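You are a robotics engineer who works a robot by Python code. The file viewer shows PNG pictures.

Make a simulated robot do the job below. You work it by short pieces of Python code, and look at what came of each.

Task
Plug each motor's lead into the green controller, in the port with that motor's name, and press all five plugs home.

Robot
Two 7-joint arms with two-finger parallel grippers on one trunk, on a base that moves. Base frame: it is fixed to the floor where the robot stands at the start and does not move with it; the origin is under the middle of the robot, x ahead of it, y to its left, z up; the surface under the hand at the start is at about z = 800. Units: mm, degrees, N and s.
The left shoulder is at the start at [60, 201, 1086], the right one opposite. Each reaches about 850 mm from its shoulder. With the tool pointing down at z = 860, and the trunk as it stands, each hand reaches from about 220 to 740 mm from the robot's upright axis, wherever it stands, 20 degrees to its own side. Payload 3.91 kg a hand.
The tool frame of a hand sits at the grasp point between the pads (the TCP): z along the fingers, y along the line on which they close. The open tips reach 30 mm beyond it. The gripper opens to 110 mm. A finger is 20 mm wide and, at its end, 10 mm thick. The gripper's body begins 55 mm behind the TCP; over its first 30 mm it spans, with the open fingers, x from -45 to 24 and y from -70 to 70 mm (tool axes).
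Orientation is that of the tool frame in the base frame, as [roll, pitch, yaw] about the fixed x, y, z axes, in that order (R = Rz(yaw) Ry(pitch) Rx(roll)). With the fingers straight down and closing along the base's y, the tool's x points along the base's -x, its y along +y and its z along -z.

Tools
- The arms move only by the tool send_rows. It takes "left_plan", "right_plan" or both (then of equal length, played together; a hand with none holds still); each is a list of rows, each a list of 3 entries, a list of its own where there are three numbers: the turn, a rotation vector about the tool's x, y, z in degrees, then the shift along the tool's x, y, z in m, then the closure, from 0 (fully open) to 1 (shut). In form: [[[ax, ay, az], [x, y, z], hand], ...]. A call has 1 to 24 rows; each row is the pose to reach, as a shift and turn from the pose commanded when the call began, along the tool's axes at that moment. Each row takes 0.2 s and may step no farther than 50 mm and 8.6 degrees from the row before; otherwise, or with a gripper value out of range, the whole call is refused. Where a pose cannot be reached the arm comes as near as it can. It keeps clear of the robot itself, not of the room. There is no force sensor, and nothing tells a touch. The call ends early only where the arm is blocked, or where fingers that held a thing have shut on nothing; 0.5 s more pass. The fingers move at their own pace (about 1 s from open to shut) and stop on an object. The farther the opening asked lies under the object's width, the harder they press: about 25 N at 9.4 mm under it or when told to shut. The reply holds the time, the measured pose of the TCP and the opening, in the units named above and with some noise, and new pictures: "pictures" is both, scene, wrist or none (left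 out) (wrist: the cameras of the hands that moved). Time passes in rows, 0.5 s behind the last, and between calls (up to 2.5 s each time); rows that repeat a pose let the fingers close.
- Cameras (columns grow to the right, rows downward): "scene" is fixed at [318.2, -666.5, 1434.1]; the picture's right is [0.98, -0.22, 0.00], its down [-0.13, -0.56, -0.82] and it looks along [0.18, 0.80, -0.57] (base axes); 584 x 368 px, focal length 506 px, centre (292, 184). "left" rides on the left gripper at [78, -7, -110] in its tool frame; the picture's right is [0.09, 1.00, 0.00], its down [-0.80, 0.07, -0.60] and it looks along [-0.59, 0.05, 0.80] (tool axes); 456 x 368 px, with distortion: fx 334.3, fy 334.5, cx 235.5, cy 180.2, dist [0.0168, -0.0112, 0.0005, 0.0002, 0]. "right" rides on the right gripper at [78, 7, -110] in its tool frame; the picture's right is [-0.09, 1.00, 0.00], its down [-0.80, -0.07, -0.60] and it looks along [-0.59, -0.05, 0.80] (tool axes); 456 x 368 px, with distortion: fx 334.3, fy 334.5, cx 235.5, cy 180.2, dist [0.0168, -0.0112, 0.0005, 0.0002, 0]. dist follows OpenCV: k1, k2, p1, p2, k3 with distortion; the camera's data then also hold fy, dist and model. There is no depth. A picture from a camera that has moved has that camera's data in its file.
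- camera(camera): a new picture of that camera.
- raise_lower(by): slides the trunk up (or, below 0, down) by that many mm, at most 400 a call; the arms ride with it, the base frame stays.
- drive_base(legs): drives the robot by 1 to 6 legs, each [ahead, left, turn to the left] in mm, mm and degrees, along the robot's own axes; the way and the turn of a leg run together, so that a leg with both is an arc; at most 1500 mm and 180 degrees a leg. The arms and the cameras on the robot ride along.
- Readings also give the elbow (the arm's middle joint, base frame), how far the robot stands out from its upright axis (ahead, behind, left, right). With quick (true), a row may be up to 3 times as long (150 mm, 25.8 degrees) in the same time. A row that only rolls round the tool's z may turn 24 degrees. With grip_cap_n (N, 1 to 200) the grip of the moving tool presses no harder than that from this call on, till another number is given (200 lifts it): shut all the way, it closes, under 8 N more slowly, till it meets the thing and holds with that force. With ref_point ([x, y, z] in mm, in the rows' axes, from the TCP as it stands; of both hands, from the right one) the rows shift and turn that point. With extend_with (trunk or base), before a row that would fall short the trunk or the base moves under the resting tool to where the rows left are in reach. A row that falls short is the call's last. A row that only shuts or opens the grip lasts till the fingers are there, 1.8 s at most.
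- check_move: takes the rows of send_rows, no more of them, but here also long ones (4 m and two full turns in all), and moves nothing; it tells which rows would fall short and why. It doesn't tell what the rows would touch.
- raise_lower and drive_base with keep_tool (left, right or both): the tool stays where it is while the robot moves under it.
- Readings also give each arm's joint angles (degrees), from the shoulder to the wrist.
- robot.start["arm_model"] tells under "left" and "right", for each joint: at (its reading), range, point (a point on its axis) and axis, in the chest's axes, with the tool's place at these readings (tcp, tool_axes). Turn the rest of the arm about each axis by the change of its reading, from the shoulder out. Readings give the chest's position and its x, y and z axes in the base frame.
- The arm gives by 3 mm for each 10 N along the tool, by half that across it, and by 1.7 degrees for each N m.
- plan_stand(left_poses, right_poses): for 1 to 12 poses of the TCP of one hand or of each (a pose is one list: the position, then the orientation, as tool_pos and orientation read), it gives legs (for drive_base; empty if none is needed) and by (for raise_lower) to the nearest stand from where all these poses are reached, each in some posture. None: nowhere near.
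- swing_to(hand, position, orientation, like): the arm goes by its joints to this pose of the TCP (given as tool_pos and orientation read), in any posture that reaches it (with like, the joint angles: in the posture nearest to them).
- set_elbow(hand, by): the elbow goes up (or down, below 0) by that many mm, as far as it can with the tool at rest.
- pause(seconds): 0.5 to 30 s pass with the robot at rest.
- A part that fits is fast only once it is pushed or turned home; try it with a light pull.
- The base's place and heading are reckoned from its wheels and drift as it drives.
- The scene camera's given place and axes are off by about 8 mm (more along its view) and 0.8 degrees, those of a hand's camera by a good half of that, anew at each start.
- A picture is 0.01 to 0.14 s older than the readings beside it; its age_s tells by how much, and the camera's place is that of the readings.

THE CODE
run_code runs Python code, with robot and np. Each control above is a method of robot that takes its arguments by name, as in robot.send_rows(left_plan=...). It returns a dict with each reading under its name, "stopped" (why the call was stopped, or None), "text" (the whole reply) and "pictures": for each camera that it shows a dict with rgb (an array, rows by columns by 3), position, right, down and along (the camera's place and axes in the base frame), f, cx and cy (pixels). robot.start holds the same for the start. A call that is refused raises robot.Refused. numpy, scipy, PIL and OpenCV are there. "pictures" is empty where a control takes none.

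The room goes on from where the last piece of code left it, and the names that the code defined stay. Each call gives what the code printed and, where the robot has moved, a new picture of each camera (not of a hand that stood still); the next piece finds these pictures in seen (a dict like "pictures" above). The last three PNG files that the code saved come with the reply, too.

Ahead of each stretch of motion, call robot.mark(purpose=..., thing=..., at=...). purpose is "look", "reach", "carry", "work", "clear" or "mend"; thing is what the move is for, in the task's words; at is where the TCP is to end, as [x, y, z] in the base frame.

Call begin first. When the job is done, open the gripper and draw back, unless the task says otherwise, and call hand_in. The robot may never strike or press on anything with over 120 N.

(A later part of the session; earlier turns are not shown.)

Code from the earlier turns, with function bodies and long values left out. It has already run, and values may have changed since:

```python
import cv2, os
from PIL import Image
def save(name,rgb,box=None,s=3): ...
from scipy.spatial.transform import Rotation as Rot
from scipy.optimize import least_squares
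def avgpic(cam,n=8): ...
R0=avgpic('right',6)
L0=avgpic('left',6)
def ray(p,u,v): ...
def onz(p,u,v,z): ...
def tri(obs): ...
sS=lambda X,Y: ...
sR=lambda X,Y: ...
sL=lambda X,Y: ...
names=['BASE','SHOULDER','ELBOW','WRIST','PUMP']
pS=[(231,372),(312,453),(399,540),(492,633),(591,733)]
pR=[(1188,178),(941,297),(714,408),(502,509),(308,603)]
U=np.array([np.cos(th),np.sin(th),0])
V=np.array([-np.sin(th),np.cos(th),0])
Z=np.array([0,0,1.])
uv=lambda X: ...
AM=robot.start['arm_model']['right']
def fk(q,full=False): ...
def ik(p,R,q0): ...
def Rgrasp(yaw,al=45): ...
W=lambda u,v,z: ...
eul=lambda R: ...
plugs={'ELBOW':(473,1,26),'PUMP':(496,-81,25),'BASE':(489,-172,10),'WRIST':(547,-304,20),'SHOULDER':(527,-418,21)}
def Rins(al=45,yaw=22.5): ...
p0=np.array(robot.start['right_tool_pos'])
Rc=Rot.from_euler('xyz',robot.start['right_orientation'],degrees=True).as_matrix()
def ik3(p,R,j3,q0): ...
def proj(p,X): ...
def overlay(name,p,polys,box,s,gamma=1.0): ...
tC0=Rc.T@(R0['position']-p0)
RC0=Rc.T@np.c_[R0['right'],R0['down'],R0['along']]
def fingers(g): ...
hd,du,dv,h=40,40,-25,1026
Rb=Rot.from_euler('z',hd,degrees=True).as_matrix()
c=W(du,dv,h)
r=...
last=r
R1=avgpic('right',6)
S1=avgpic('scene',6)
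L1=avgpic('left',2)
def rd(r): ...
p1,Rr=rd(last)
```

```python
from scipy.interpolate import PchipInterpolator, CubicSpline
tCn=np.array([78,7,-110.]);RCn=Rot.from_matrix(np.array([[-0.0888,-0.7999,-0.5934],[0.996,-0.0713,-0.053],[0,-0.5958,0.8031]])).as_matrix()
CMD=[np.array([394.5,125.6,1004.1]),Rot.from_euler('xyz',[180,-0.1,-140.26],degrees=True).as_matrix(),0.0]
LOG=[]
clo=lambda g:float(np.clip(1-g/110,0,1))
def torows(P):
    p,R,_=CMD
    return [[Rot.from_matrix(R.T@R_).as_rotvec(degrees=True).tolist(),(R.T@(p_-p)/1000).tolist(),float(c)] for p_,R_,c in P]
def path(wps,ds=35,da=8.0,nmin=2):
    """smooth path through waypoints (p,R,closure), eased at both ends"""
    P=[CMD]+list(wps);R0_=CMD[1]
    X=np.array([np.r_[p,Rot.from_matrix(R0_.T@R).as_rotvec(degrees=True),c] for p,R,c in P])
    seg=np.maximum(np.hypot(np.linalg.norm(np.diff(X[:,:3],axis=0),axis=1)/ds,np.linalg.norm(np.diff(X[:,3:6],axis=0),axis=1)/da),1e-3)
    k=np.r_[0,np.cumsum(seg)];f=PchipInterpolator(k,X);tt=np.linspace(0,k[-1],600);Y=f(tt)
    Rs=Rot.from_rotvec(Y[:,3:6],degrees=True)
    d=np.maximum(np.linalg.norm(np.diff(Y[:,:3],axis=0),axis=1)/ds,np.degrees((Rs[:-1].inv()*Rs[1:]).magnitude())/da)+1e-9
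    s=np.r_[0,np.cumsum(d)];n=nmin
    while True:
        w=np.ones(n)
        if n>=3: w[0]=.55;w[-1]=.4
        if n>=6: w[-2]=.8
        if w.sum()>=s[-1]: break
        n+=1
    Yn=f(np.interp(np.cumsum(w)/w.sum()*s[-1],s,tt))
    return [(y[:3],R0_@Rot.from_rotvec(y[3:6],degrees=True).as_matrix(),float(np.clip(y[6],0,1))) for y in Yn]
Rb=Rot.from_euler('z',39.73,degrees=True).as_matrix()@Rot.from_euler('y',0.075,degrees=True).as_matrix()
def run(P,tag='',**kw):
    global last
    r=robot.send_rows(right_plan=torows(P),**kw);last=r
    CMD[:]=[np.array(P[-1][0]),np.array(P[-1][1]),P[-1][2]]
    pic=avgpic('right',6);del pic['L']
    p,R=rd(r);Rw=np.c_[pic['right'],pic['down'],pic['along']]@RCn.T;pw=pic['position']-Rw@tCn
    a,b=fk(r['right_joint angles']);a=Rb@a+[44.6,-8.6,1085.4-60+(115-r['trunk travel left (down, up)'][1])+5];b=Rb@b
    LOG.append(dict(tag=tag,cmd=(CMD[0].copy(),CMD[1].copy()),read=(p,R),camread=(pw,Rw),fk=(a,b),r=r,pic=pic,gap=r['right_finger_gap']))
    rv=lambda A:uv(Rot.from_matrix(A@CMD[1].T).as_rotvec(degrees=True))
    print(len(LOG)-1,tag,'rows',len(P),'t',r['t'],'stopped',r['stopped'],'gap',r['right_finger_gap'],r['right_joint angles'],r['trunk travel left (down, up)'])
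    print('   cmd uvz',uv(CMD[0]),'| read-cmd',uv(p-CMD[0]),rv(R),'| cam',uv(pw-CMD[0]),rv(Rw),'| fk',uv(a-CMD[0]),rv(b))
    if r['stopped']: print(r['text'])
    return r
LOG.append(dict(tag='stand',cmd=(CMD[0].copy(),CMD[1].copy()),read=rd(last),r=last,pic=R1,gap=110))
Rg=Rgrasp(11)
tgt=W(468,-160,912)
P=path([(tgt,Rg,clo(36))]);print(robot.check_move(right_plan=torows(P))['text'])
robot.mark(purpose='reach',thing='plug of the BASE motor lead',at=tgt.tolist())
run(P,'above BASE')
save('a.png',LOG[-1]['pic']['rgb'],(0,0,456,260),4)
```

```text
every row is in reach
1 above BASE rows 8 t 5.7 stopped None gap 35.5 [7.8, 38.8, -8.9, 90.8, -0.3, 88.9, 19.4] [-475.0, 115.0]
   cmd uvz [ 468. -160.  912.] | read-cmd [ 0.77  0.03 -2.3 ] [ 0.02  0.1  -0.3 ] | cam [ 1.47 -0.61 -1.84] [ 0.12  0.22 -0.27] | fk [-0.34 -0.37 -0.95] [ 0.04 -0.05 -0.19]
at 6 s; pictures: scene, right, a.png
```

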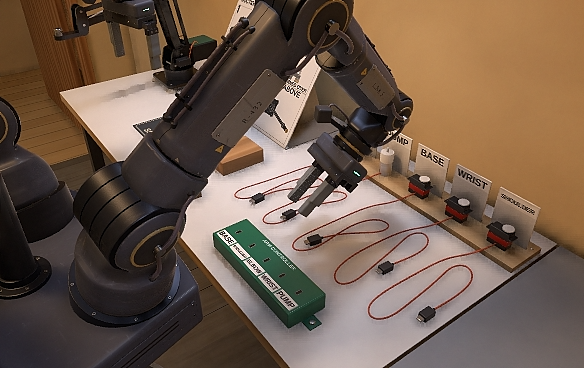

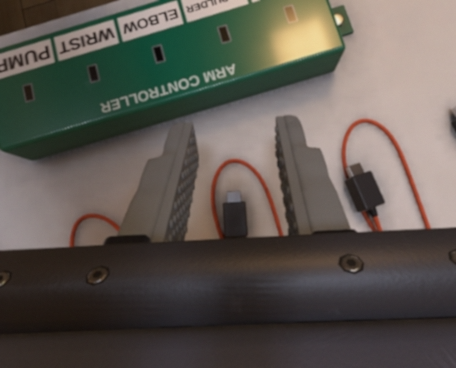

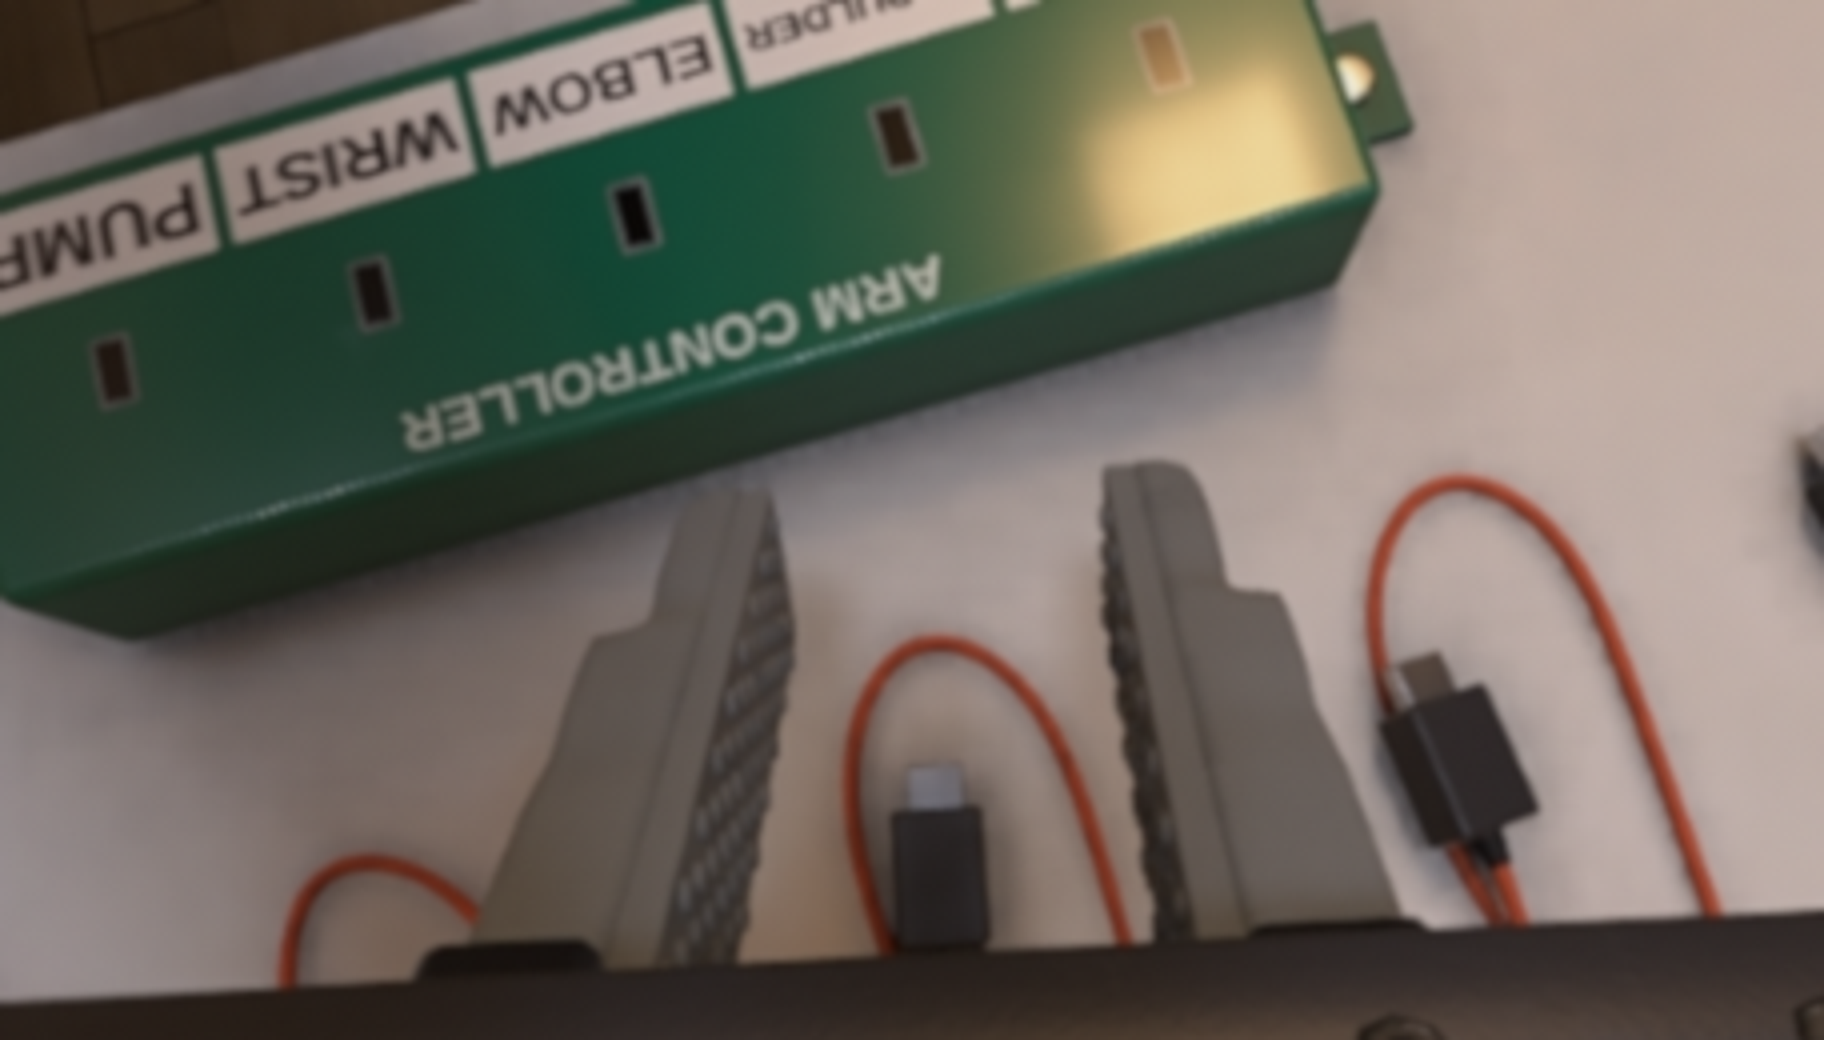

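```python
from scipy import ndimage as ndi
def rv2m(a): return cv2.Rodrigues(np.radians(np.asarray(a,float)))[0]
def Rz(a): return rv2m([0,0,a])
PAR={};PRI={}
def addpar(k,v,s): PAR[k]=np.atleast_1d(np.array(v,float));PRI[k]=(PAR[k].copy(),np.broadcast_to(np.array(s,float),PAR[k].shape).copy())
addpar('he',np.zeros(6),[4,4,4,.5,.5,.5])
addpar('ctl',[412.7,-35.5,832,22.5],[10,10,5,2]);addpar('pitch',47,1)
addpar('zt',800,2)
VIEW={}
def addview(k,pic,tool=None,sig=(.6,.12)):
    VIEW[k]=dict(pic=pic,tool=tool);addpar(('v',k),np.zeros(6),np.r_[np.broadcast_to(sig[0],3),np.broadcast_to(sig[1],3)])
def toolpose(k):
    d=PAR[('v',k)];p,R=VIEW[k]['tool'];return p+d[:3],rv2m(d[3:])@R
def camtool(pic,p=np.zeros(3),R=np.eye(3)):
    h=PAR['he'];A=R@rv2m(h[3:])@RCn;c=dict(pic);c.update(position=p+R@(tCn+h[:3]),right=A[:,0],down=A[:,1],along=A[:,2]);return c
def cam(k):
    v=VIEW[k]
    if v['tool'] is not None: return camtool(v['pic'],*toolpose(k))
    d=PAR[('v',k)];c=dict(v['pic']);A=rv2m(d[3:]);c.update(position=c['position']+d[:3],right=A@c['right'],down=A@c['down'],along=A@c['along']);return c
def fuse(e):
    L=[e['read'],e['camread']]
    return np.mean([l[0] for l in L],0),Rot.from_matrix([l[1] for l in L]).mean().as_matrix()
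def camread(pic):
    Rw=np.c_[pic['right'],pic['down'],pic['along']]@RCn.T;return pic['position']-Rw@tCn,Rw
addview('R0',R0,fuse(dict(read=(p0,Rc),camread=camread(R0))),([2,2,.6],[.08,.08,.4]))
addview(0,R1,LOG[0]['cmd'],(.5,.07));addview(1,LOG[1]['pic'],fuse(LOG[1]),(.6,.08))
addview('S',S1,None,(10,1));addview('L0',L0,None,(5,.6))
def ctlw(X):
    c=PAR['ctl'];return np.atleast_2d(X)@Rz(c[3]).T+c[:3]
def portl(i): return np.array([0,(2-i)*PAR['pitch'][0],0])
TERMS={}
def solve(free=None,terms=None,verbose=True):
    free=list(PAR) if free is None else free;T=[TERMS[t] for t in (terms or TERMS)]
    idx=np.r_[0,np.cumsum([len(PAR[k]) for k in free])]
    def f(x):
        for i,k in enumerate(free): PAR[k]=x[idx[i]:idx[i+1]].copy()
        r=np.concatenate([np.ravel(t()) for t in T]);r=np.sign(r)*np.sqrt(8*(np.sqrt(1+r*r/4)-1))
        return np.r_[r,np.concatenate([(PAR[k]-PRI[k][0])/PRI[k][1] for k in free])]
    x0=np.concatenate([PAR[k] for k in free])
    def J(x):
        f0=f(x);return np.array([(f(x+1e-4*e)-f0)/1e-4 for e in np.eye(len(x))]).T
    r=least_squares(f,x0,jac=J,method='lm',max_nfev=25,xtol=1e-7,ftol=1e-5);f(r.x)
    sd=np.sqrt(np.diag(np.linalg.inv(r.jac.T@r.jac)))
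    if verbose:
        for i,k in enumerate(free):
            if verbose is True or k in verbose: print(k,PAR[k],'+-',sd[idx[i]:idx[i+1]])
        print({t:round(float(np.sqrt(np.mean(np.square(TERMS[t]())))),2) for t in (terms or TERMS)})
s4=lambda X,Y,y0=0:(X/4-.5,y0+Y/4-.5)
FX=np.array([[10,-55,30],[-10,-55,30],[10,55,30],[-10,55,30],[10,-17.75,30],[-10,-17.75,30],[10,17.75,30]])
FP=np.array([s4(450,153,90),s4(497,292,90),s4(1447,85,90),s4(1424,235,90),s4(768,490),s4(796,640),s4(1104,466)])
TERMS['fing']=lambda:(proj(camtool(R0),FX)-FP)/.7
PORTPX={'R0':np.array([sR(*a) for a in pR]),'S':np.array([sS(*a) for a in pS]),1:np.array([s4(*a) for a in [(1163,57),(897,135),(634,215),(374,294),(114,372)]])}
for k in PORTPX: TERMS['port',k]=lambda k=k:(proj(cam(k),ctlw([portl(i) for i in range(5)]))-PORTPX[k])/.3
solve()
def ortho(c,z,u0,u1,v0,v1,s=3):
    uu,vv=np.meshgrid(np.arange(u0,u1,1/s),np.arange(v0,v1,1/s),indexing='ij')
    X=uu.reshape(-1,1)*U+vv.reshape(-1,1)*V+z*Z;q=proj(c,X).astype(np.float32)
    return np.clip(cv2.remap(np.asarray(c['rgb'],np.float32),q[:,0].reshape(uu.shape),q[:,1].reshape(uu.shape),cv2.INTER_CUBIC),0,255)
print(uv(PAR['ctl'][:3]))
save('a.png',np.vstack([ortho(cam(k),PAR['ctl'][2],320,415,-330,-50,5) for k in ('R0',1,'S')]),None,1)
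save('b.png',np.vstack([np.hstack([ortho(cam(k),801.5,410,670,-230,50,3) for k in kk]) for kk in ((0,1),('L0','S'))]),None,1)
```

```text
he [-2.38  0.44  5.83  0.52  0.02 -0.43] +- [0.76 0.63 0.55 0.21 0.3  0.17]
ctl [406.38 -37.99 831.15  23.72] +- [0.92 0.75 1.47 0.22]
pitch [45.92] +- [0.25]
zt [800.] +- [2.]
('v', 'R0') [-1.35  1.1  -0.06  0.01  0.01  0.17] +- [1.54 1.14 0.57 0.08 0.08 0.18]
('v', 0) [0. 0. 0. 0. 0. 0.] +- [0.5  0.5  0.5  0.07 0.07 0.07]
('v', 1) [ 0.16 -0.08  0.08 -0.01 -0.01  0.  ] +- [0.59 0.58 0.57 0.08 0.08 0.08]
('v', 'S') [-2.96 -2.08 -0.43 -0.16  0.36  0.27] +- [7.83 5.1  8.47 0.46 0.63 0.33]
('v', 'L0') [0. 0. 0. 0. 0. 0.] +- [5.  5.  5.  0.6 0.6 0.6]
{'fing': 1.55, ('port', 'R0'): 0.37, ('port', 'S'): 0.14, ('port', 1): 0.58}
[ 360.91 -190.61  831.15]
at 6 s; pictures: a.png, b.png
```

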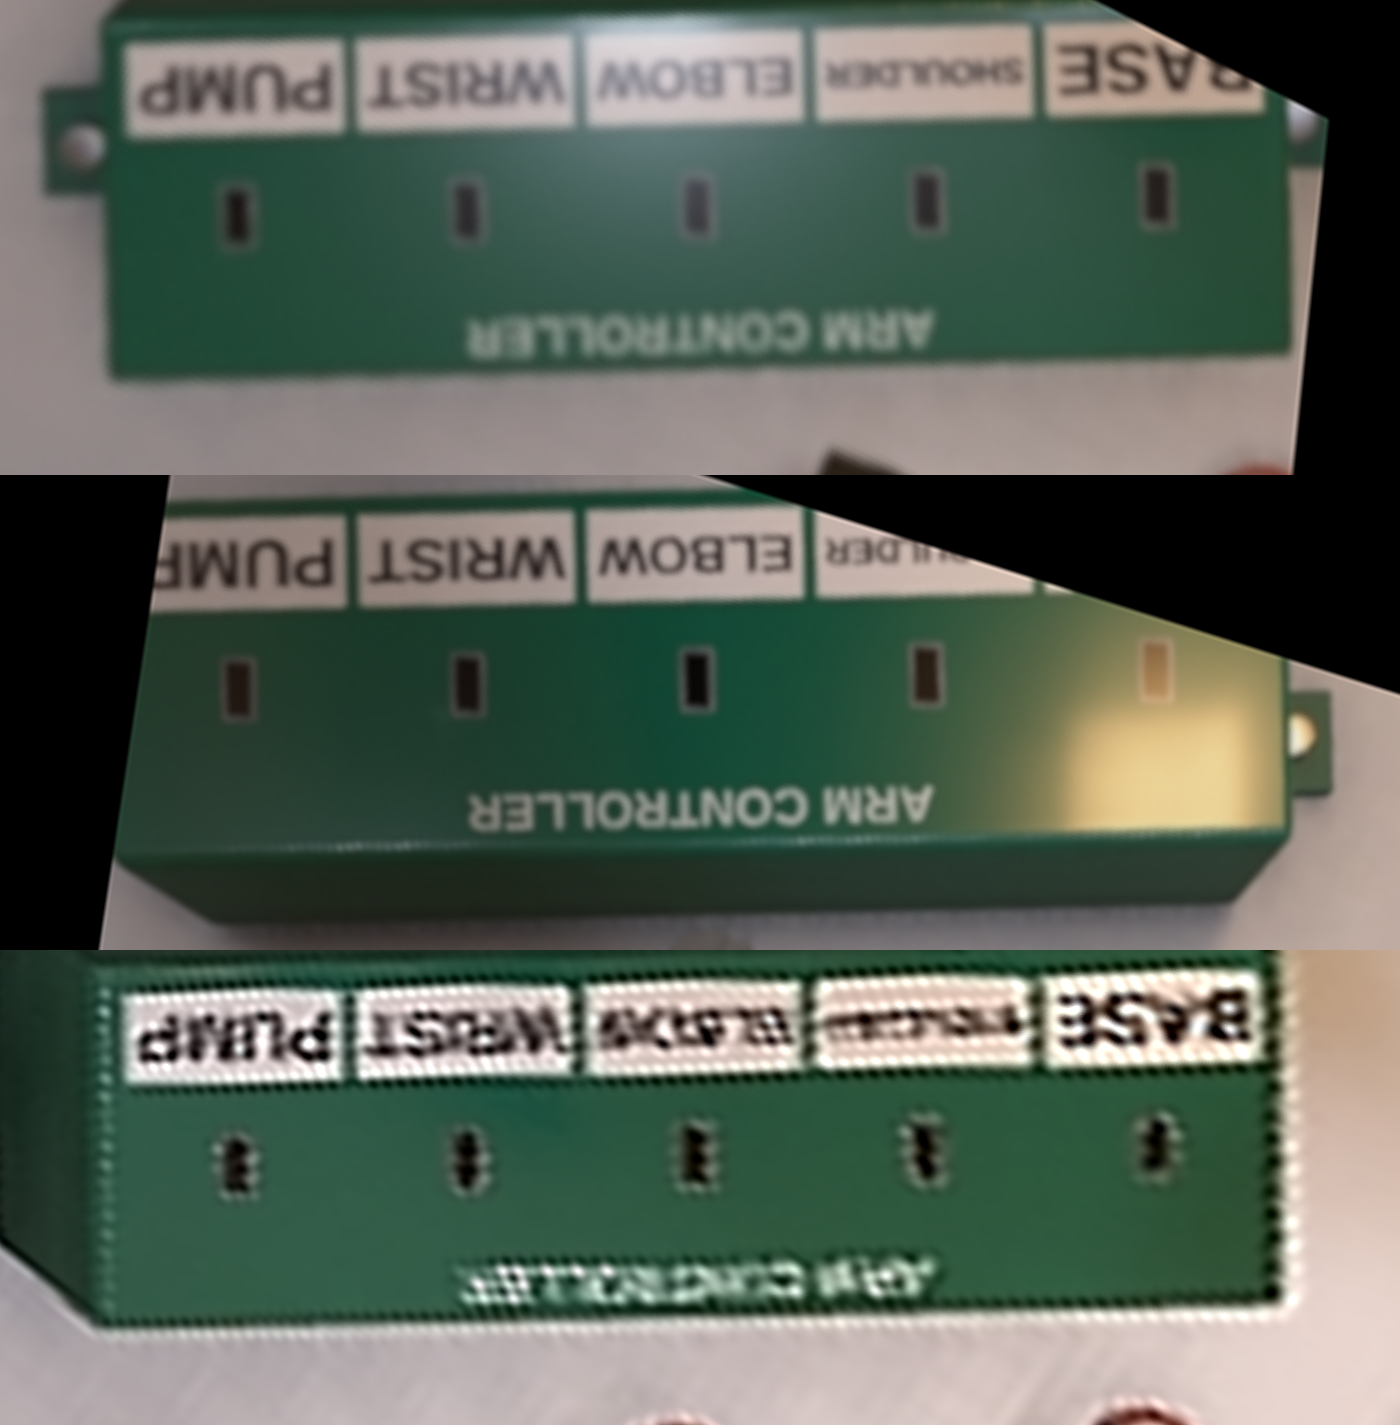

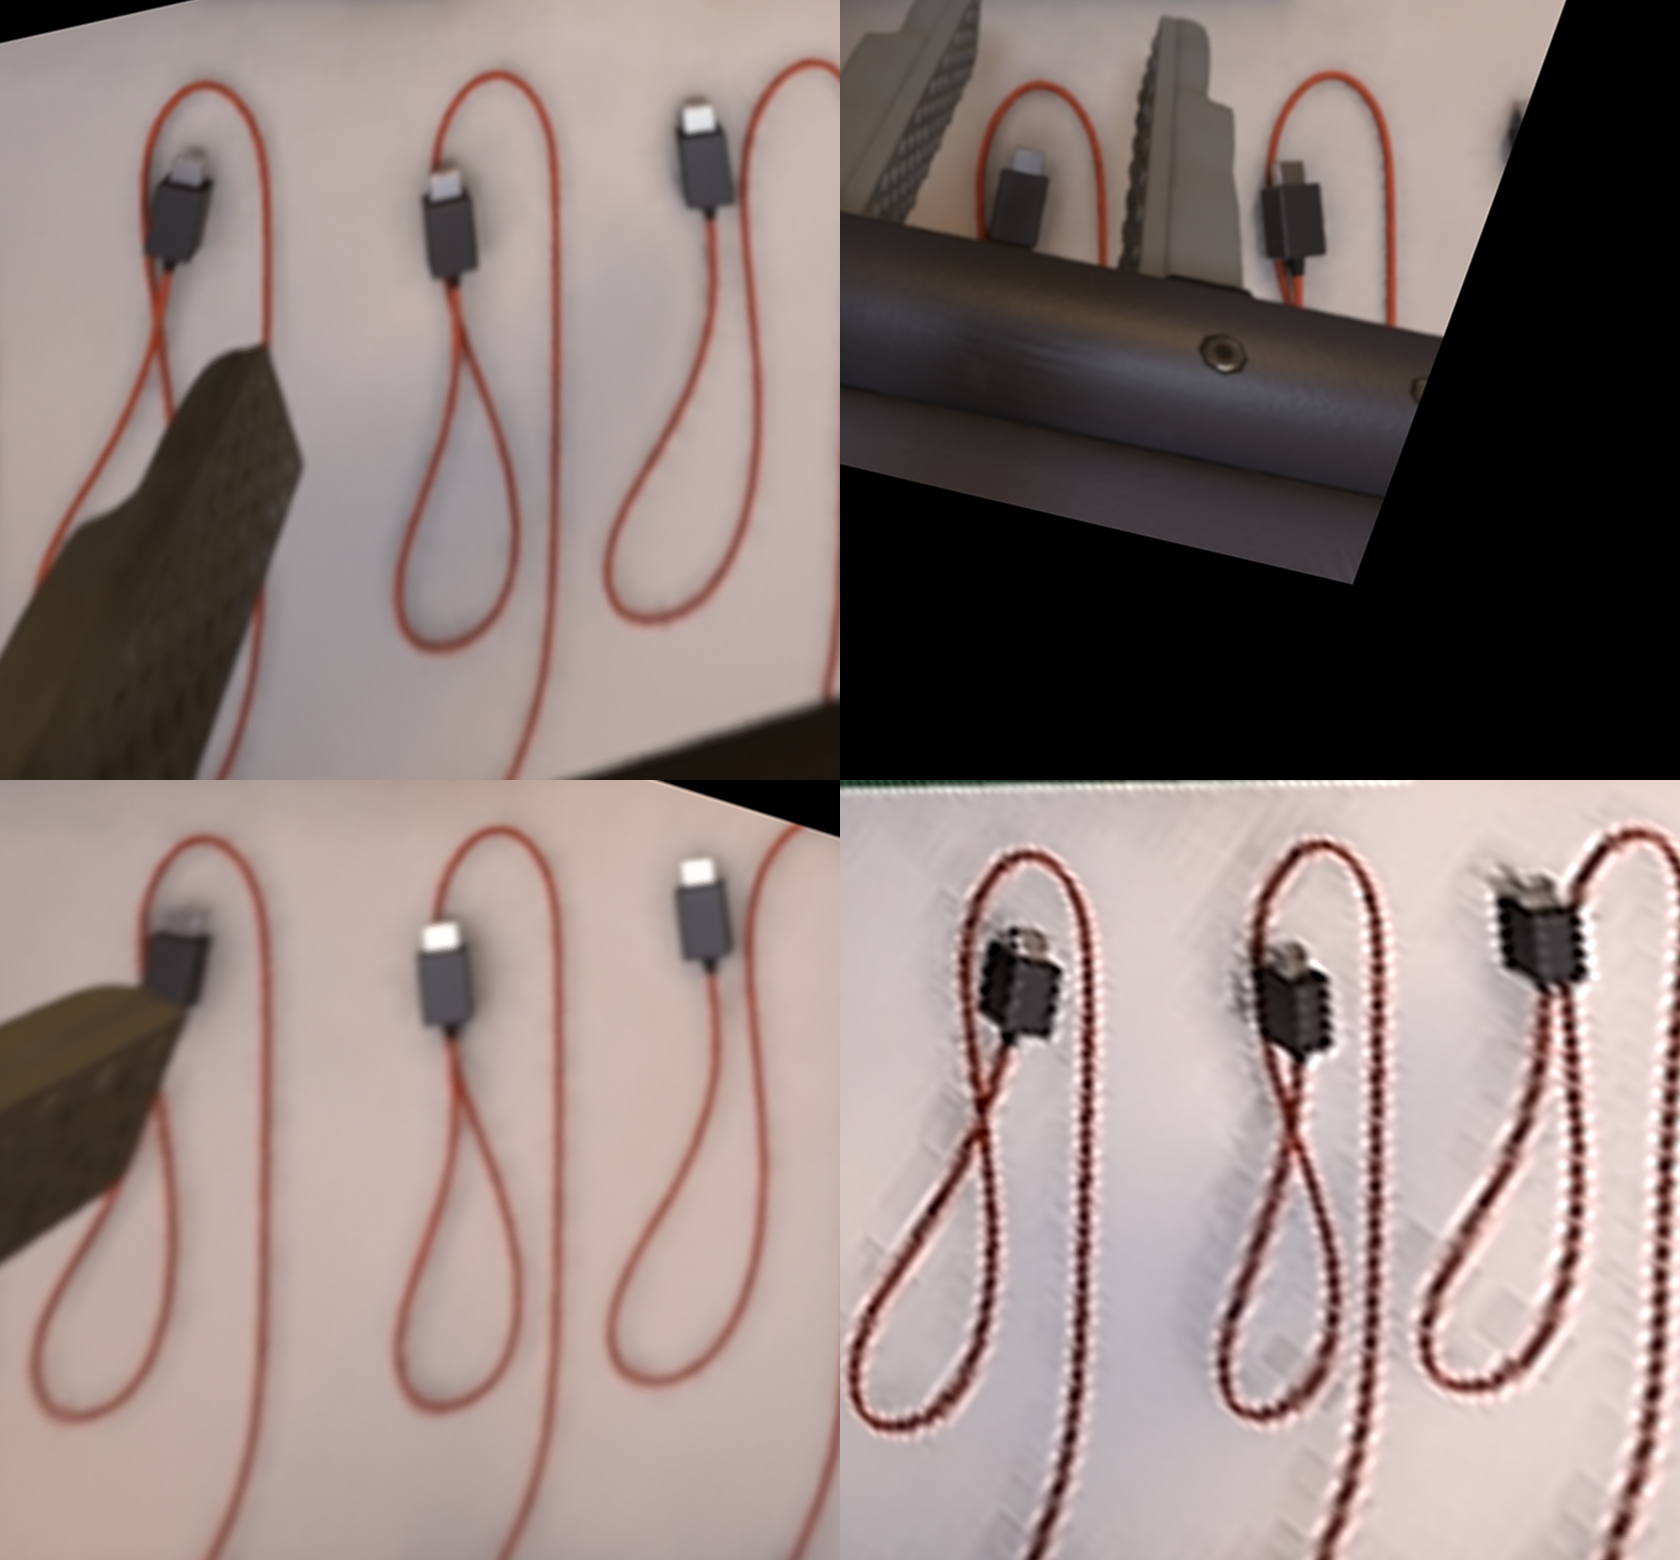

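```python
from scipy.spatial import cKDTree
th=np.radians(23.7);U=np.array([np.cos(th),np.sin(th),0]);V=np.array([-np.sin(th),np.cos(th),0])
def samp(img,q): return ndi.map_coordinates(img,[q[...,1],q[...,0]],order=3,mode='nearest',prefilter=False)
def pre(pic):
    if 'sp' not in pic:
        a=np.asarray(pic['rgb'],float);pic['sp']=[ndi.spline_filter(a[...,i],3) for i in range(3)]
    return pic['sp']
def profile(pic,q,t,w,tw=1):
    n=np.array([-t[1],t[0]]);s=np.arange(-w,w+1e-6,.1)
    Q=q+s[:,None,None]*n+np.linspace(-tw,tw,3)[None,:,None]*t
    return s,n,np.stack([samp(c,Q).mean(1) for c in pre(pic)],1)
def hitbox(o,X,lo,hi):
    d=X-o;d=np.where(abs(d)<1e-9,1e-9,d);a=(np.array(lo)-o)/d;b=(np.array(hi)-o)/d
    t0=np.minimum(a,b).max();t1=np.maximum(a,b).min();return t0<t1 and t0<1 and t1>0
GAP={'R0':110,0:110,1:35.5}
def free_view(k,X,m=1.2):
    c=cam(k);q=proj(c,X)[0];H,Wd=c['rgb'].shape[:2]
    if (X-c['position'])@c['along']<20 or not(4<q[0]<Wd-5 and 4<q[1]<H-5): return False
    if k=='L0': return q[1]<215 and (q[0]>108 or q[1]<90) and q[0]<335
    if VIEW[k]['tool'] is None: return True
    if q[1]>250-q[0]*23/456-5: return False
    p,R=toolpose(k);o=R.T@(c['position']-p);Y=R.T@(X-p);g=GAP[k]/2
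    for s in (1,-1):
        f=np.array([1,s,1])
        if hitbox(o*f,Y*f,[-10-m,g-m,-60],[10+m,g+10+m,30+m]) or hitbox(o*f,Y*f,[-10-m,g-m,-60],[10+m,g+21,6]): return False
    return True
def backz(c,px,z):
    K=np.array([[c['f'],0,c['cx']],[0,c.get('fy',c['f']),c['cy']],[0,0,1]])
    d=cv2.undistortPoints(np.array(px,float).reshape(-1,1,2),K,np.array(c.get('dist',np.zeros(5)),float))[:,0]
    r=d[:,:1]*c['right']+d[:,1:]*c['down']+c['along'];return c['position']+r*((z-c['position'][2])/r[:,2:])
def ridge(pic,q,t,w):
    s,n,P=profile(pic,q,t,w+3);red=(P[:,0]-P[:,1])/ (P[:,0].max())
    red=red-np.percentile(red,15);i=np.argmax(red*(abs(s)<=w))
    if red[i]<.1: return None
    lab,_=ndi.label(red>.35*red[i]);m=lab==lab[i]
    if m[0] or m[-1]: return None
    ww=red[m]-.35*red[i];return q+n*(ww@s[m])/ww.sum()
def trace(k,pts,step=4,w=3):
    pts=np.array(pts,float);pic=VIEW[k]['pic']
    for it in range(2):
        s=np.r_[0,np.cumsum(np.linalg.norm(np.diff(pts,axis=0),axis=1))];f=CubicSpline(s,pts);ss=np.linspace(0,s[-1],int(s[-1]/step)+1)
        pts=[ridge(pic,f(a),f(a,1)/np.linalg.norm(f(a,1)),w) for a in ss];pts=np.array([p for p in pts if p is not None])
    s=np.r_[0,np.cumsum(np.linalg.norm(np.diff(pts,axis=0),axis=1))];return CubicSpline(s,pts)(np.arange(0,s[-1],1.))
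s5=lambda L:[(40+X/5-.5,Y/5-.5) for X,Y in L]
CAB={'B':(0,trace(0,s5([(137,300),(150,245),(185,198),(230,184),(285,208),(330,265),(357,350),(366,480),(364,610)]))),
     'P':(0,trace(0,s5([(680,390),(705,340),(745,303),(790,292),(845,325),(876,410),(865,540),(835,720),(800,900),(770,1030)]))),
     'Pf':(0,trace(0,s5([(570,930),(550,995),(570,1040),(620,1054),(690,1025),(728,940),(720,850)]))),
     'E':(0,trace(0,s5([(1205,510),(1260,440),(1350,398),(1400,425),(1412,490),(1370,610),(1290,770),(1210,950),(1150,1090)]))),
     'Ef':(0,trace(0,s5([(880,960),(845,1020),(865,1065),(920,1076),(1010,1040),(1090,930),(1130,790),(1155,680)])))}
def addcab(k,n,w=4,sig=.3,step=7,rng_=None):
    k0,px0=CAB[n];X=backz(cam(k0),px0,PAR['zt'][0]+1.5);q=proj(cam(k),X);L=[]
    for i in range(5,len(X)-5,step):
        if not free_view(k,X[i],3): continue
        t=q[i+1]-q[i-1];t/=np.linalg.norm(t);e=ridge(VIEW[k]['pic'],q[i],t,w)
        if e is not None: L.append(e)
    TERMS.pop(('cab',k,n),None)
    if len(L)<3: return
    L=np.array(L)
    def f():
        A=proj(cam(k),backz(cam(k0),px0,PAR['zt'][0]+1.5));j=np.clip(cKDTree((A[1:]+A[:-1])/2).query(L)[1],0,len(A)-2)
        t=A[j+1]-A[j];d=L-A[j];return (t[:,0]*d[:,1]-t[:,1]*d[:,0])/np.linalg.norm(t,axis=1)/sig
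    TERMS['cab',k,n]=f
def edge(pic,q,t,w,thr=4,nored=True):
    s,n,P=profile(pic,q,t,w+2.5);g=np.linalg.norm(np.gradient(ndi.gaussian_filter1d(P,4,axis=0),axis=0),axis=1)*10/1.73
    i=np.argmax(g*(abs(s)<=w))
    if g[i]<thr or abs(s[i])>w-.15: return None
    near=abs(s-s[i])<2.5
    if nored and ((P[near,0]-P[near,1])/(P[near,0]+20)).max()>.27: return None
    m=abs(s-s[i])<1.55;ww=np.clip(g[m]-.6*g[i],0,None);return q+n*(ww@s[m])/ww.sum()
EP={}
def addedges(key,k,segf,w=2,sig=.3,step=4,vis=None,thr=4,m=1.2,end=2):
    S=segf();c=cam(k);I=[];E=[];F=[]
    for j,(A,B) in enumerate(S):
        if min((A-c['position'])@c['along'],(B-c['position'])@c['along'])<15: continue
        a,b=proj(c,[A,B]);Ln=np.linalg.norm(b-a)
        if Ln<2*end+.5 or Ln>900: continue
        for f in np.linspace(end/Ln,1-end/Ln,max(2,int(Ln/step))):
            X=A+(B-A)*f
            if not free_view(k,X,m) or (vis and not vis(c['position'],X)): continue
            q=proj(c,[X,X+(B-A)*.001]);t=q[1]-q[0];e=edge(VIEW[k]['pic'],q[0],t/np.linalg.norm(t),w,thr)
            if e is not None: I.append(j);E.append(e);F.append(f)
    TERMS.pop((key,k),None)
    if not I: return
    I=np.array(I);E=np.array(E);F=np.array(F)[:,None];EP[key,k]=E
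    def f():
        S=segf()[I];c=cam(k);D=S[:,1]-S[:,0];X=S[:,0]+D*F;a=proj(c,X);t=proj(c,X+D*.01)-a;d=E-a
        return (t[:,0]*d[:,1]-t[:,1]*d[:,0])/np.linalg.norm(t,axis=1)/sig
    TERMS[key,k]=f
addpar('lab',[-34.5,-16,21.9],[2,2,1]);addpar('box',[32.5,118],[2,2])
def ctlsegs():
    a,b,h=PAR['lab'];L=[]
    for i in range(5):
        v=portl(i)[1];L+=[[[a,v-h,0],[a,v+h,0]],[[b,v-h,0],[b,v+h,0]]]
    return ctlw(np.reshape(L,(-1,3))).reshape(-1,2,3)
for it,w in enumerate((5,2.5)):
    for k in (1,'R0','L0','S'):
        for n in CAB: addcab(k,n,w,sig=.4 if k=='S' else .3)
    for k in (1,'R0','S'): addedges('ctl',k,ctlsegs,w=1.3,step=10,sig=.5 if k=='S' else .3)
    solve(verbose=it==1)
```

```text
he [-2.97  0.52  5.25  0.51  0.31 -0.37] +- [0.38 0.31 0.4  0.09 0.13 0.13]
ctl [406.28 -37.49 832.11  23.65] +- [0.55 0.55 0.91 0.16]
pitch [45.84] +- [0.16]
zt [798.59] +- [0.97]
('v', 'R0') [-0.09  1.86  0.01 -0.01  0.    0.16] +- [0.91 0.8  0.53 0.07 0.08 0.1 ]
('v', 0) [-0.13 -0.3   0.11 -0.    0.03 -0.  ] +- [0.44 0.41 0.42 0.06 0.07 0.06]
('v', 1) [ 0.17  0.24  0.08 -0.01 -0.01 -0.01] +- [0.52 0.44 0.41 0.07 0.08 0.06]
('v', 'S') [-3.6  -4.1  -4.23  0.17  0.19  0.38] +- [2.34 2.57 3.26 0.13 0.13 0.15]
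('v', 'L0') [ 4.95  3.29 -8.15 -0.35 -0.49  0.03] +- [1.71 1.55 1.43 0.21 0.23 0.14]
lab [-34.53 -16.01  21.9 ] +- [0.15 0.1  1.  ]
box [ 32.5 118. ] +- [2. 2.]
{'fing': 1.61, ('port', 'R0'): 0.42, ('port', 'S'): 0.46, ('port', 1): 0.6, ('cab', 1, 'B'): 0.34, ('cab', 1, 'P'): 0.16, ('cab', 'R0', 'P'): 0.48, ('cab', 'L0', 'B'): 0.18, ('cab', 'L0', 'P'): 0.19, ('cab', 'L0', 'Pf'): 0.46, ('cab', 'L0', 'E'): 0.26, ('cab', 'L0', 'Ef'): 0.32, ('cab', 'S', 'B'): 0.46, ('cab', 'S', 'P'): 0.23, ('cab', 'S', 'Pf'): 0.99, ('cab', 'S', 'E'): 0.23, ('cab', 'S', 'Ef'): 1.08, ('ctl', 1): 0.24, ('ctl', 'R0'): 0.26, ('ctl', 'S'): 0.36}
at 6 s; pictures: none, as the robot has not moved
```

```python
addpar('dim',[23,15.5,13,7.5,9.5,3.6],[2,1.5,2,1,1,.7])
def boxsegs(lo,hi):
    L=[]
    for ax in range(3):
        o=[i for i in range(3) if i!=ax]
        for a in (lo,hi):
            for b in (lo,hi):
                A=np.zeros(3);A[o[0]]=a[o[0]];A[o[1]]=b[o[1]];B=A.copy();A[ax]=lo[ax];B[ax]=hi[ax];L.append([A,B])
    return np.array(L)
# plug frame: origin at centre of the body's front face, x towards the lead, y width, z thickness
def pboxes():
    L,Wd,T,l,w,t=PAR['dim'];return [(np.array([0,-Wd/2,-T/2]),np.array([L,Wd/2,T/2])),(np.array([-l,-w/2,-t/2]),np.array([0,w/2,t/2]))]
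_B=boxsegs(np.zeros(3),np.ones(3))
def plocal(): return np.concatenate([lo+_B*(hi-lo) for lo,hi in pboxes()])
def lying(n):
    x,y,yaw,dz,ro,pi=PAR['pl',n];return np.array([x,y,PAR['zt'][0]+PAR['dim'][2]/2+dz]),Rz(yaw)@rv2m([ro,pi,0])
def psegs(posef):
    p,R=posef();return plocal()@R.T+p
def pvis(posef):
    def v(o,X):
        p,R=posef();o=R.T@(o-p);X=R.T@(X-p);L=PAR['dim'][0]
        return not any(hitbox(o,X,lo+.05,hi-.05) for lo,hi in pboxes()) and not (X[0]>L-.1 and abs(X[1])<4)
    return v
def addplug(n,k,w=2,sig=.35,**kw):
    f=lambda:lying(n);addedges(('pl',n),k,lambda:psegs(f),w=w,sig=sig,step=3,vis=pvis(f),**kw)
def plugtile(k,posef,key=None,half=24,s=10,gamma=.6,extra=[]):
    c=cam(k);p,R=posef();q=proj(c,p+R[:,0]*8)[0].round().astype(int);box=(q[0]-half,q[1]-half,q[0]+half,q[1]+half)
    im=Image.fromarray(np.clip((np.asarray(c['rgb'])/255.)**gamma*255,0,255).astype(np.uint8)).crop(box);im=np.array(im.resize((2*half*s,)*2,Image.BICUBIC))
    v=pvis(posef);T=lambda q:tuple(int(round(a)) for a in (q-box[:2]+.5)*s-.5)
    for A,B in list(psegs(posef))+list(extra):
        for f in np.linspace(0,1,14):
            X=A+(B-A)*f
            if v(c['position'],X): cv2.circle(im,T(proj(c,X)[0]),1,(0,255,255),-1)
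    for e in EP.get((key,k),[]): cv2.circle(im,T(e),2,(255,255,0),-1)
    return im
def initplug(n,k,front,back,z=None):
    A,B=backz(cam(k),[front,back],PAR['zt'][0]+PAR['dim'][2] if z is None else z)
    addpar(('pl',n),[A[0],A[1],np.degrees(np.arctan2(B[1]-A[1],B[0]-A[0])),0,0,0],[5,5,8,.05,.3,.3])
initplug('BASE',1,s4(938,809),s4(943,945));initplug('PUMP',0,*s5([(683,492),(681,604)]));initplug('ELBOW',0,*s5([(1136,480),(1120,592)]))
PRI['pl','PUMP'][1][3:]=[1.5,8,3]
PV=[('BASE',0),('BASE',1),('PUMP',0),('PUMP',1),('ELBOW',0),('PUMP','R0')]
for it,w in enumerate((2.2,1.4,1.2)):
    for n,k in PV: addplug(n,k,w)
    solve(free=['dim']+[('pl',n) for n in ('BASE','PUMP','ELBOW')],terms=[(('pl',n),k) for n,k in PV],verbose=it==2)
T=[plugtile(k,lambda:lying(n),('pl',n)) for n,k in PV+[('BASE','S'),('PUMP','S'),('ELBOW','S')]]
save('a.png',np.vstack([np.hstack(T[i:i+3]) for i in (0,3,6)]),None,1)
```

```text
dim [23.54 15.92  9.13  7.68  9.07  2.82] +- [0.14 0.08 0.26 0.09 0.12 0.3 ]
('pl', 'BASE') [496.64  24.09  11.14   0.04  -0.36  -0.27] +- [0.08 0.05 0.27 0.05 0.27 0.29]
('pl', 'PUMP') [467.11 105.6   27.86   2.36  -6.65  -0.76] +- [0.08 0.07 0.33 0.24 0.96 0.83]
('pl', 'ELBOW') [416.07 174.8   28.98   0.     0.29  -0.15] +- [0.12 0.11 0.48 0.05 0.29 0.3 ]
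{(('pl', 'BASE'), 0): 1.51, (('pl', 'BASE'), 1): 0.73, (('pl', 'PUMP'), 0): 1.13, (('pl', 'PUMP'), 1): 0.54, (('pl', 'ELBOW'), 0): 1.32, (('pl', 'PUMP'), 'R0'): 1.47}
at 6 s; pictures: a.png
```

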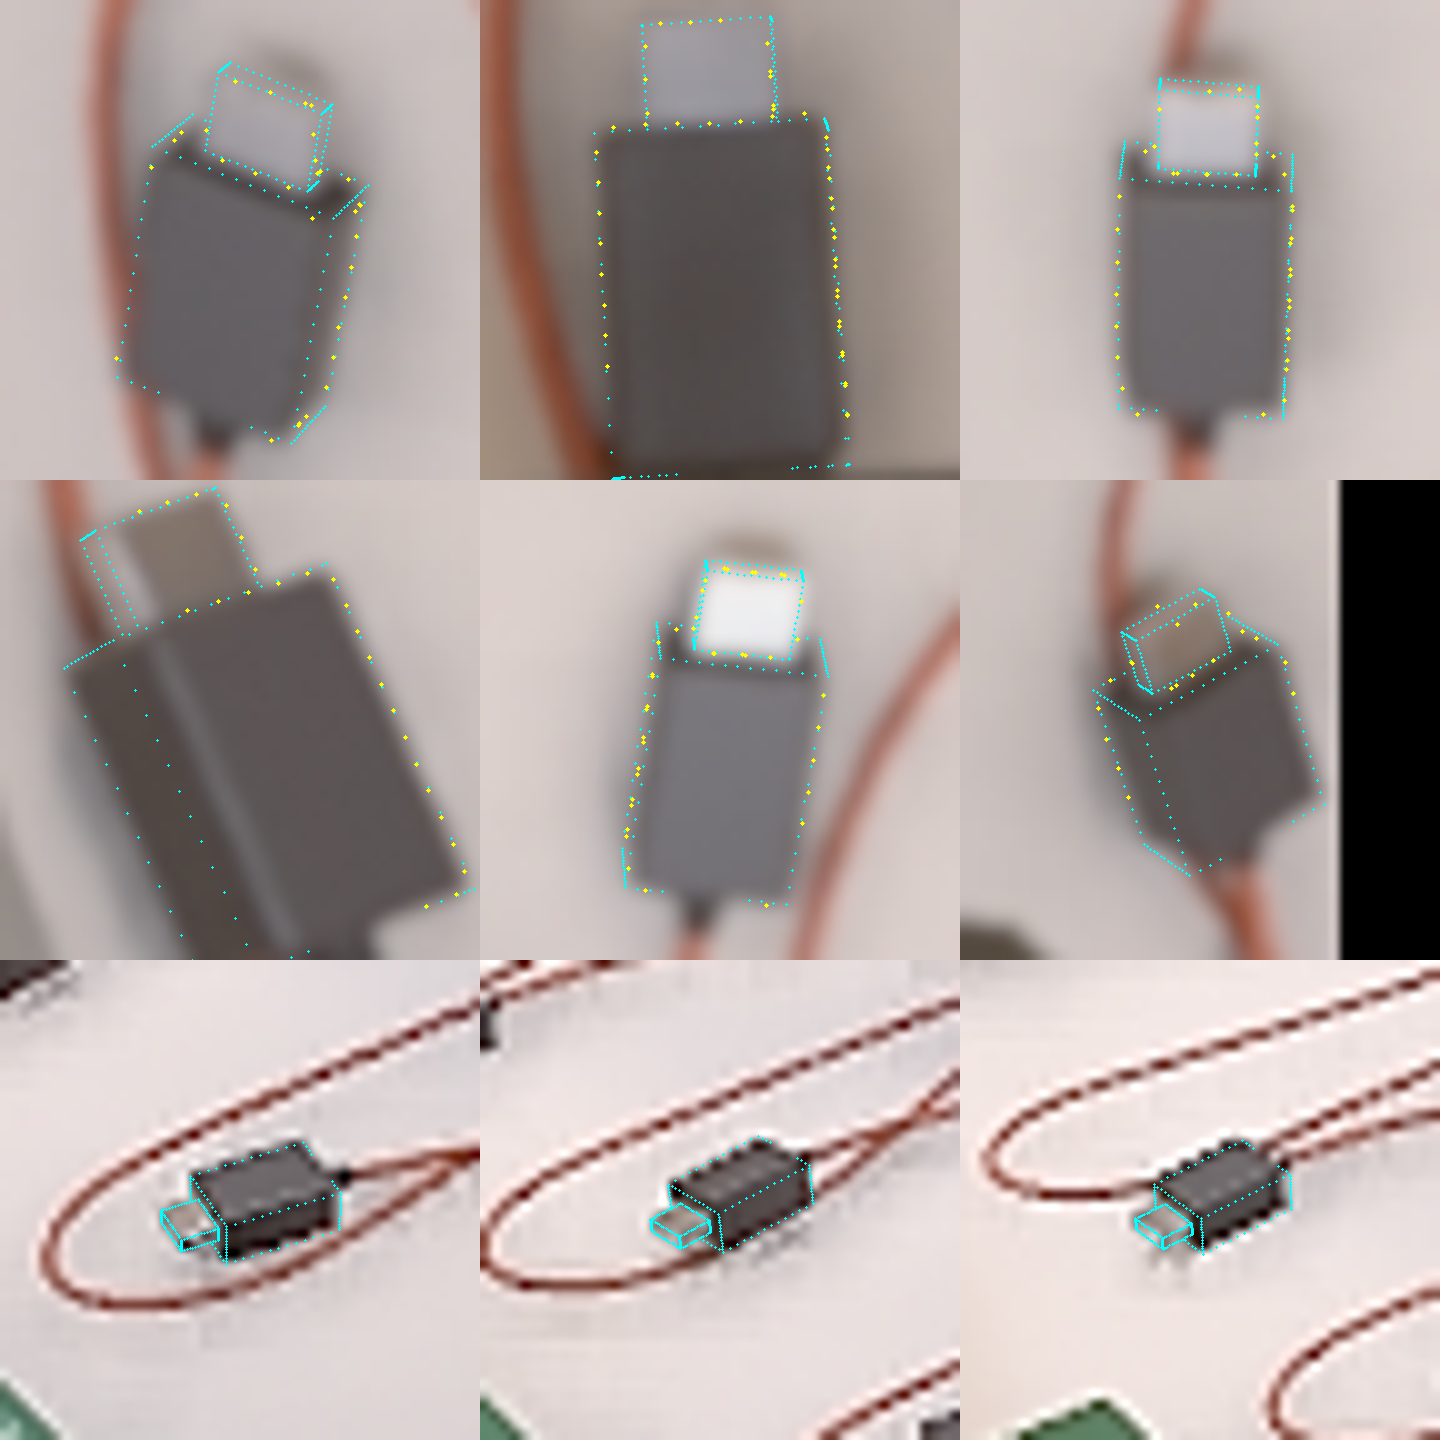

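```python
APEX=np.array([-10,0,30.])
def grasp_pose(n,h=3.5,xa=17.5,al=45):
    p,R=lying(n);Rg=Rgrasp(PAR['pl',n][2],al);a=p+R[:,0]*xa;a[2]=PAR['zt'][0]+h
    return a-Rg@APEX,Rg
def tocmd(k,p,R):
    """command that gives the true pose (p,R), by the offset found at view k"""
    pt,Rt=toolpose(k);pc,Rc_=LOG[k]['cmd'];return p+(pc-pt),R@Rt.T@Rc_
pg,Rg=grasp_pose('BASE');pc,Rc_=tocmd(1,pg+Z*13,Rg)
robot.mark(purpose='reach',thing='plug of the BASE motor lead',at=pg.tolist())
run(path([(pc,Rc_,clo(34))],ds=28),'pregrasp BASE')
def newview(sig=(.6,.08)):
    k=len(LOG)-1;addview(k,LOG[k]['pic'],fuse(LOG[k]),sig);GAP[k]=LOG[k]['gap'];return k
k=newview()
save('a.png',LOG[-1]['pic']['rgb'],(0,0,456,260),4)
```

```text
2 pregrasp BASE rows 4 t 7.7 stopped None gap 35.5 [12.0, 49.5, -9.5, 83.1, -1.4, 85.6, 15.5] [-475.0, 115.0]
   cmd uvz [ 493.96 -184.28  845.36] | read-cmd [-0.45  0.41 -0.26] [ 0.01  0.27 -0.17] | cam [ 0.33 -1.09 -0.69] [ 0.08  0.17 -0.15] | fk [-1.16  0.26 -0.63] [ 0.09  0.1  -0.21]
at 8 s; pictures: scene, right, a.png
```

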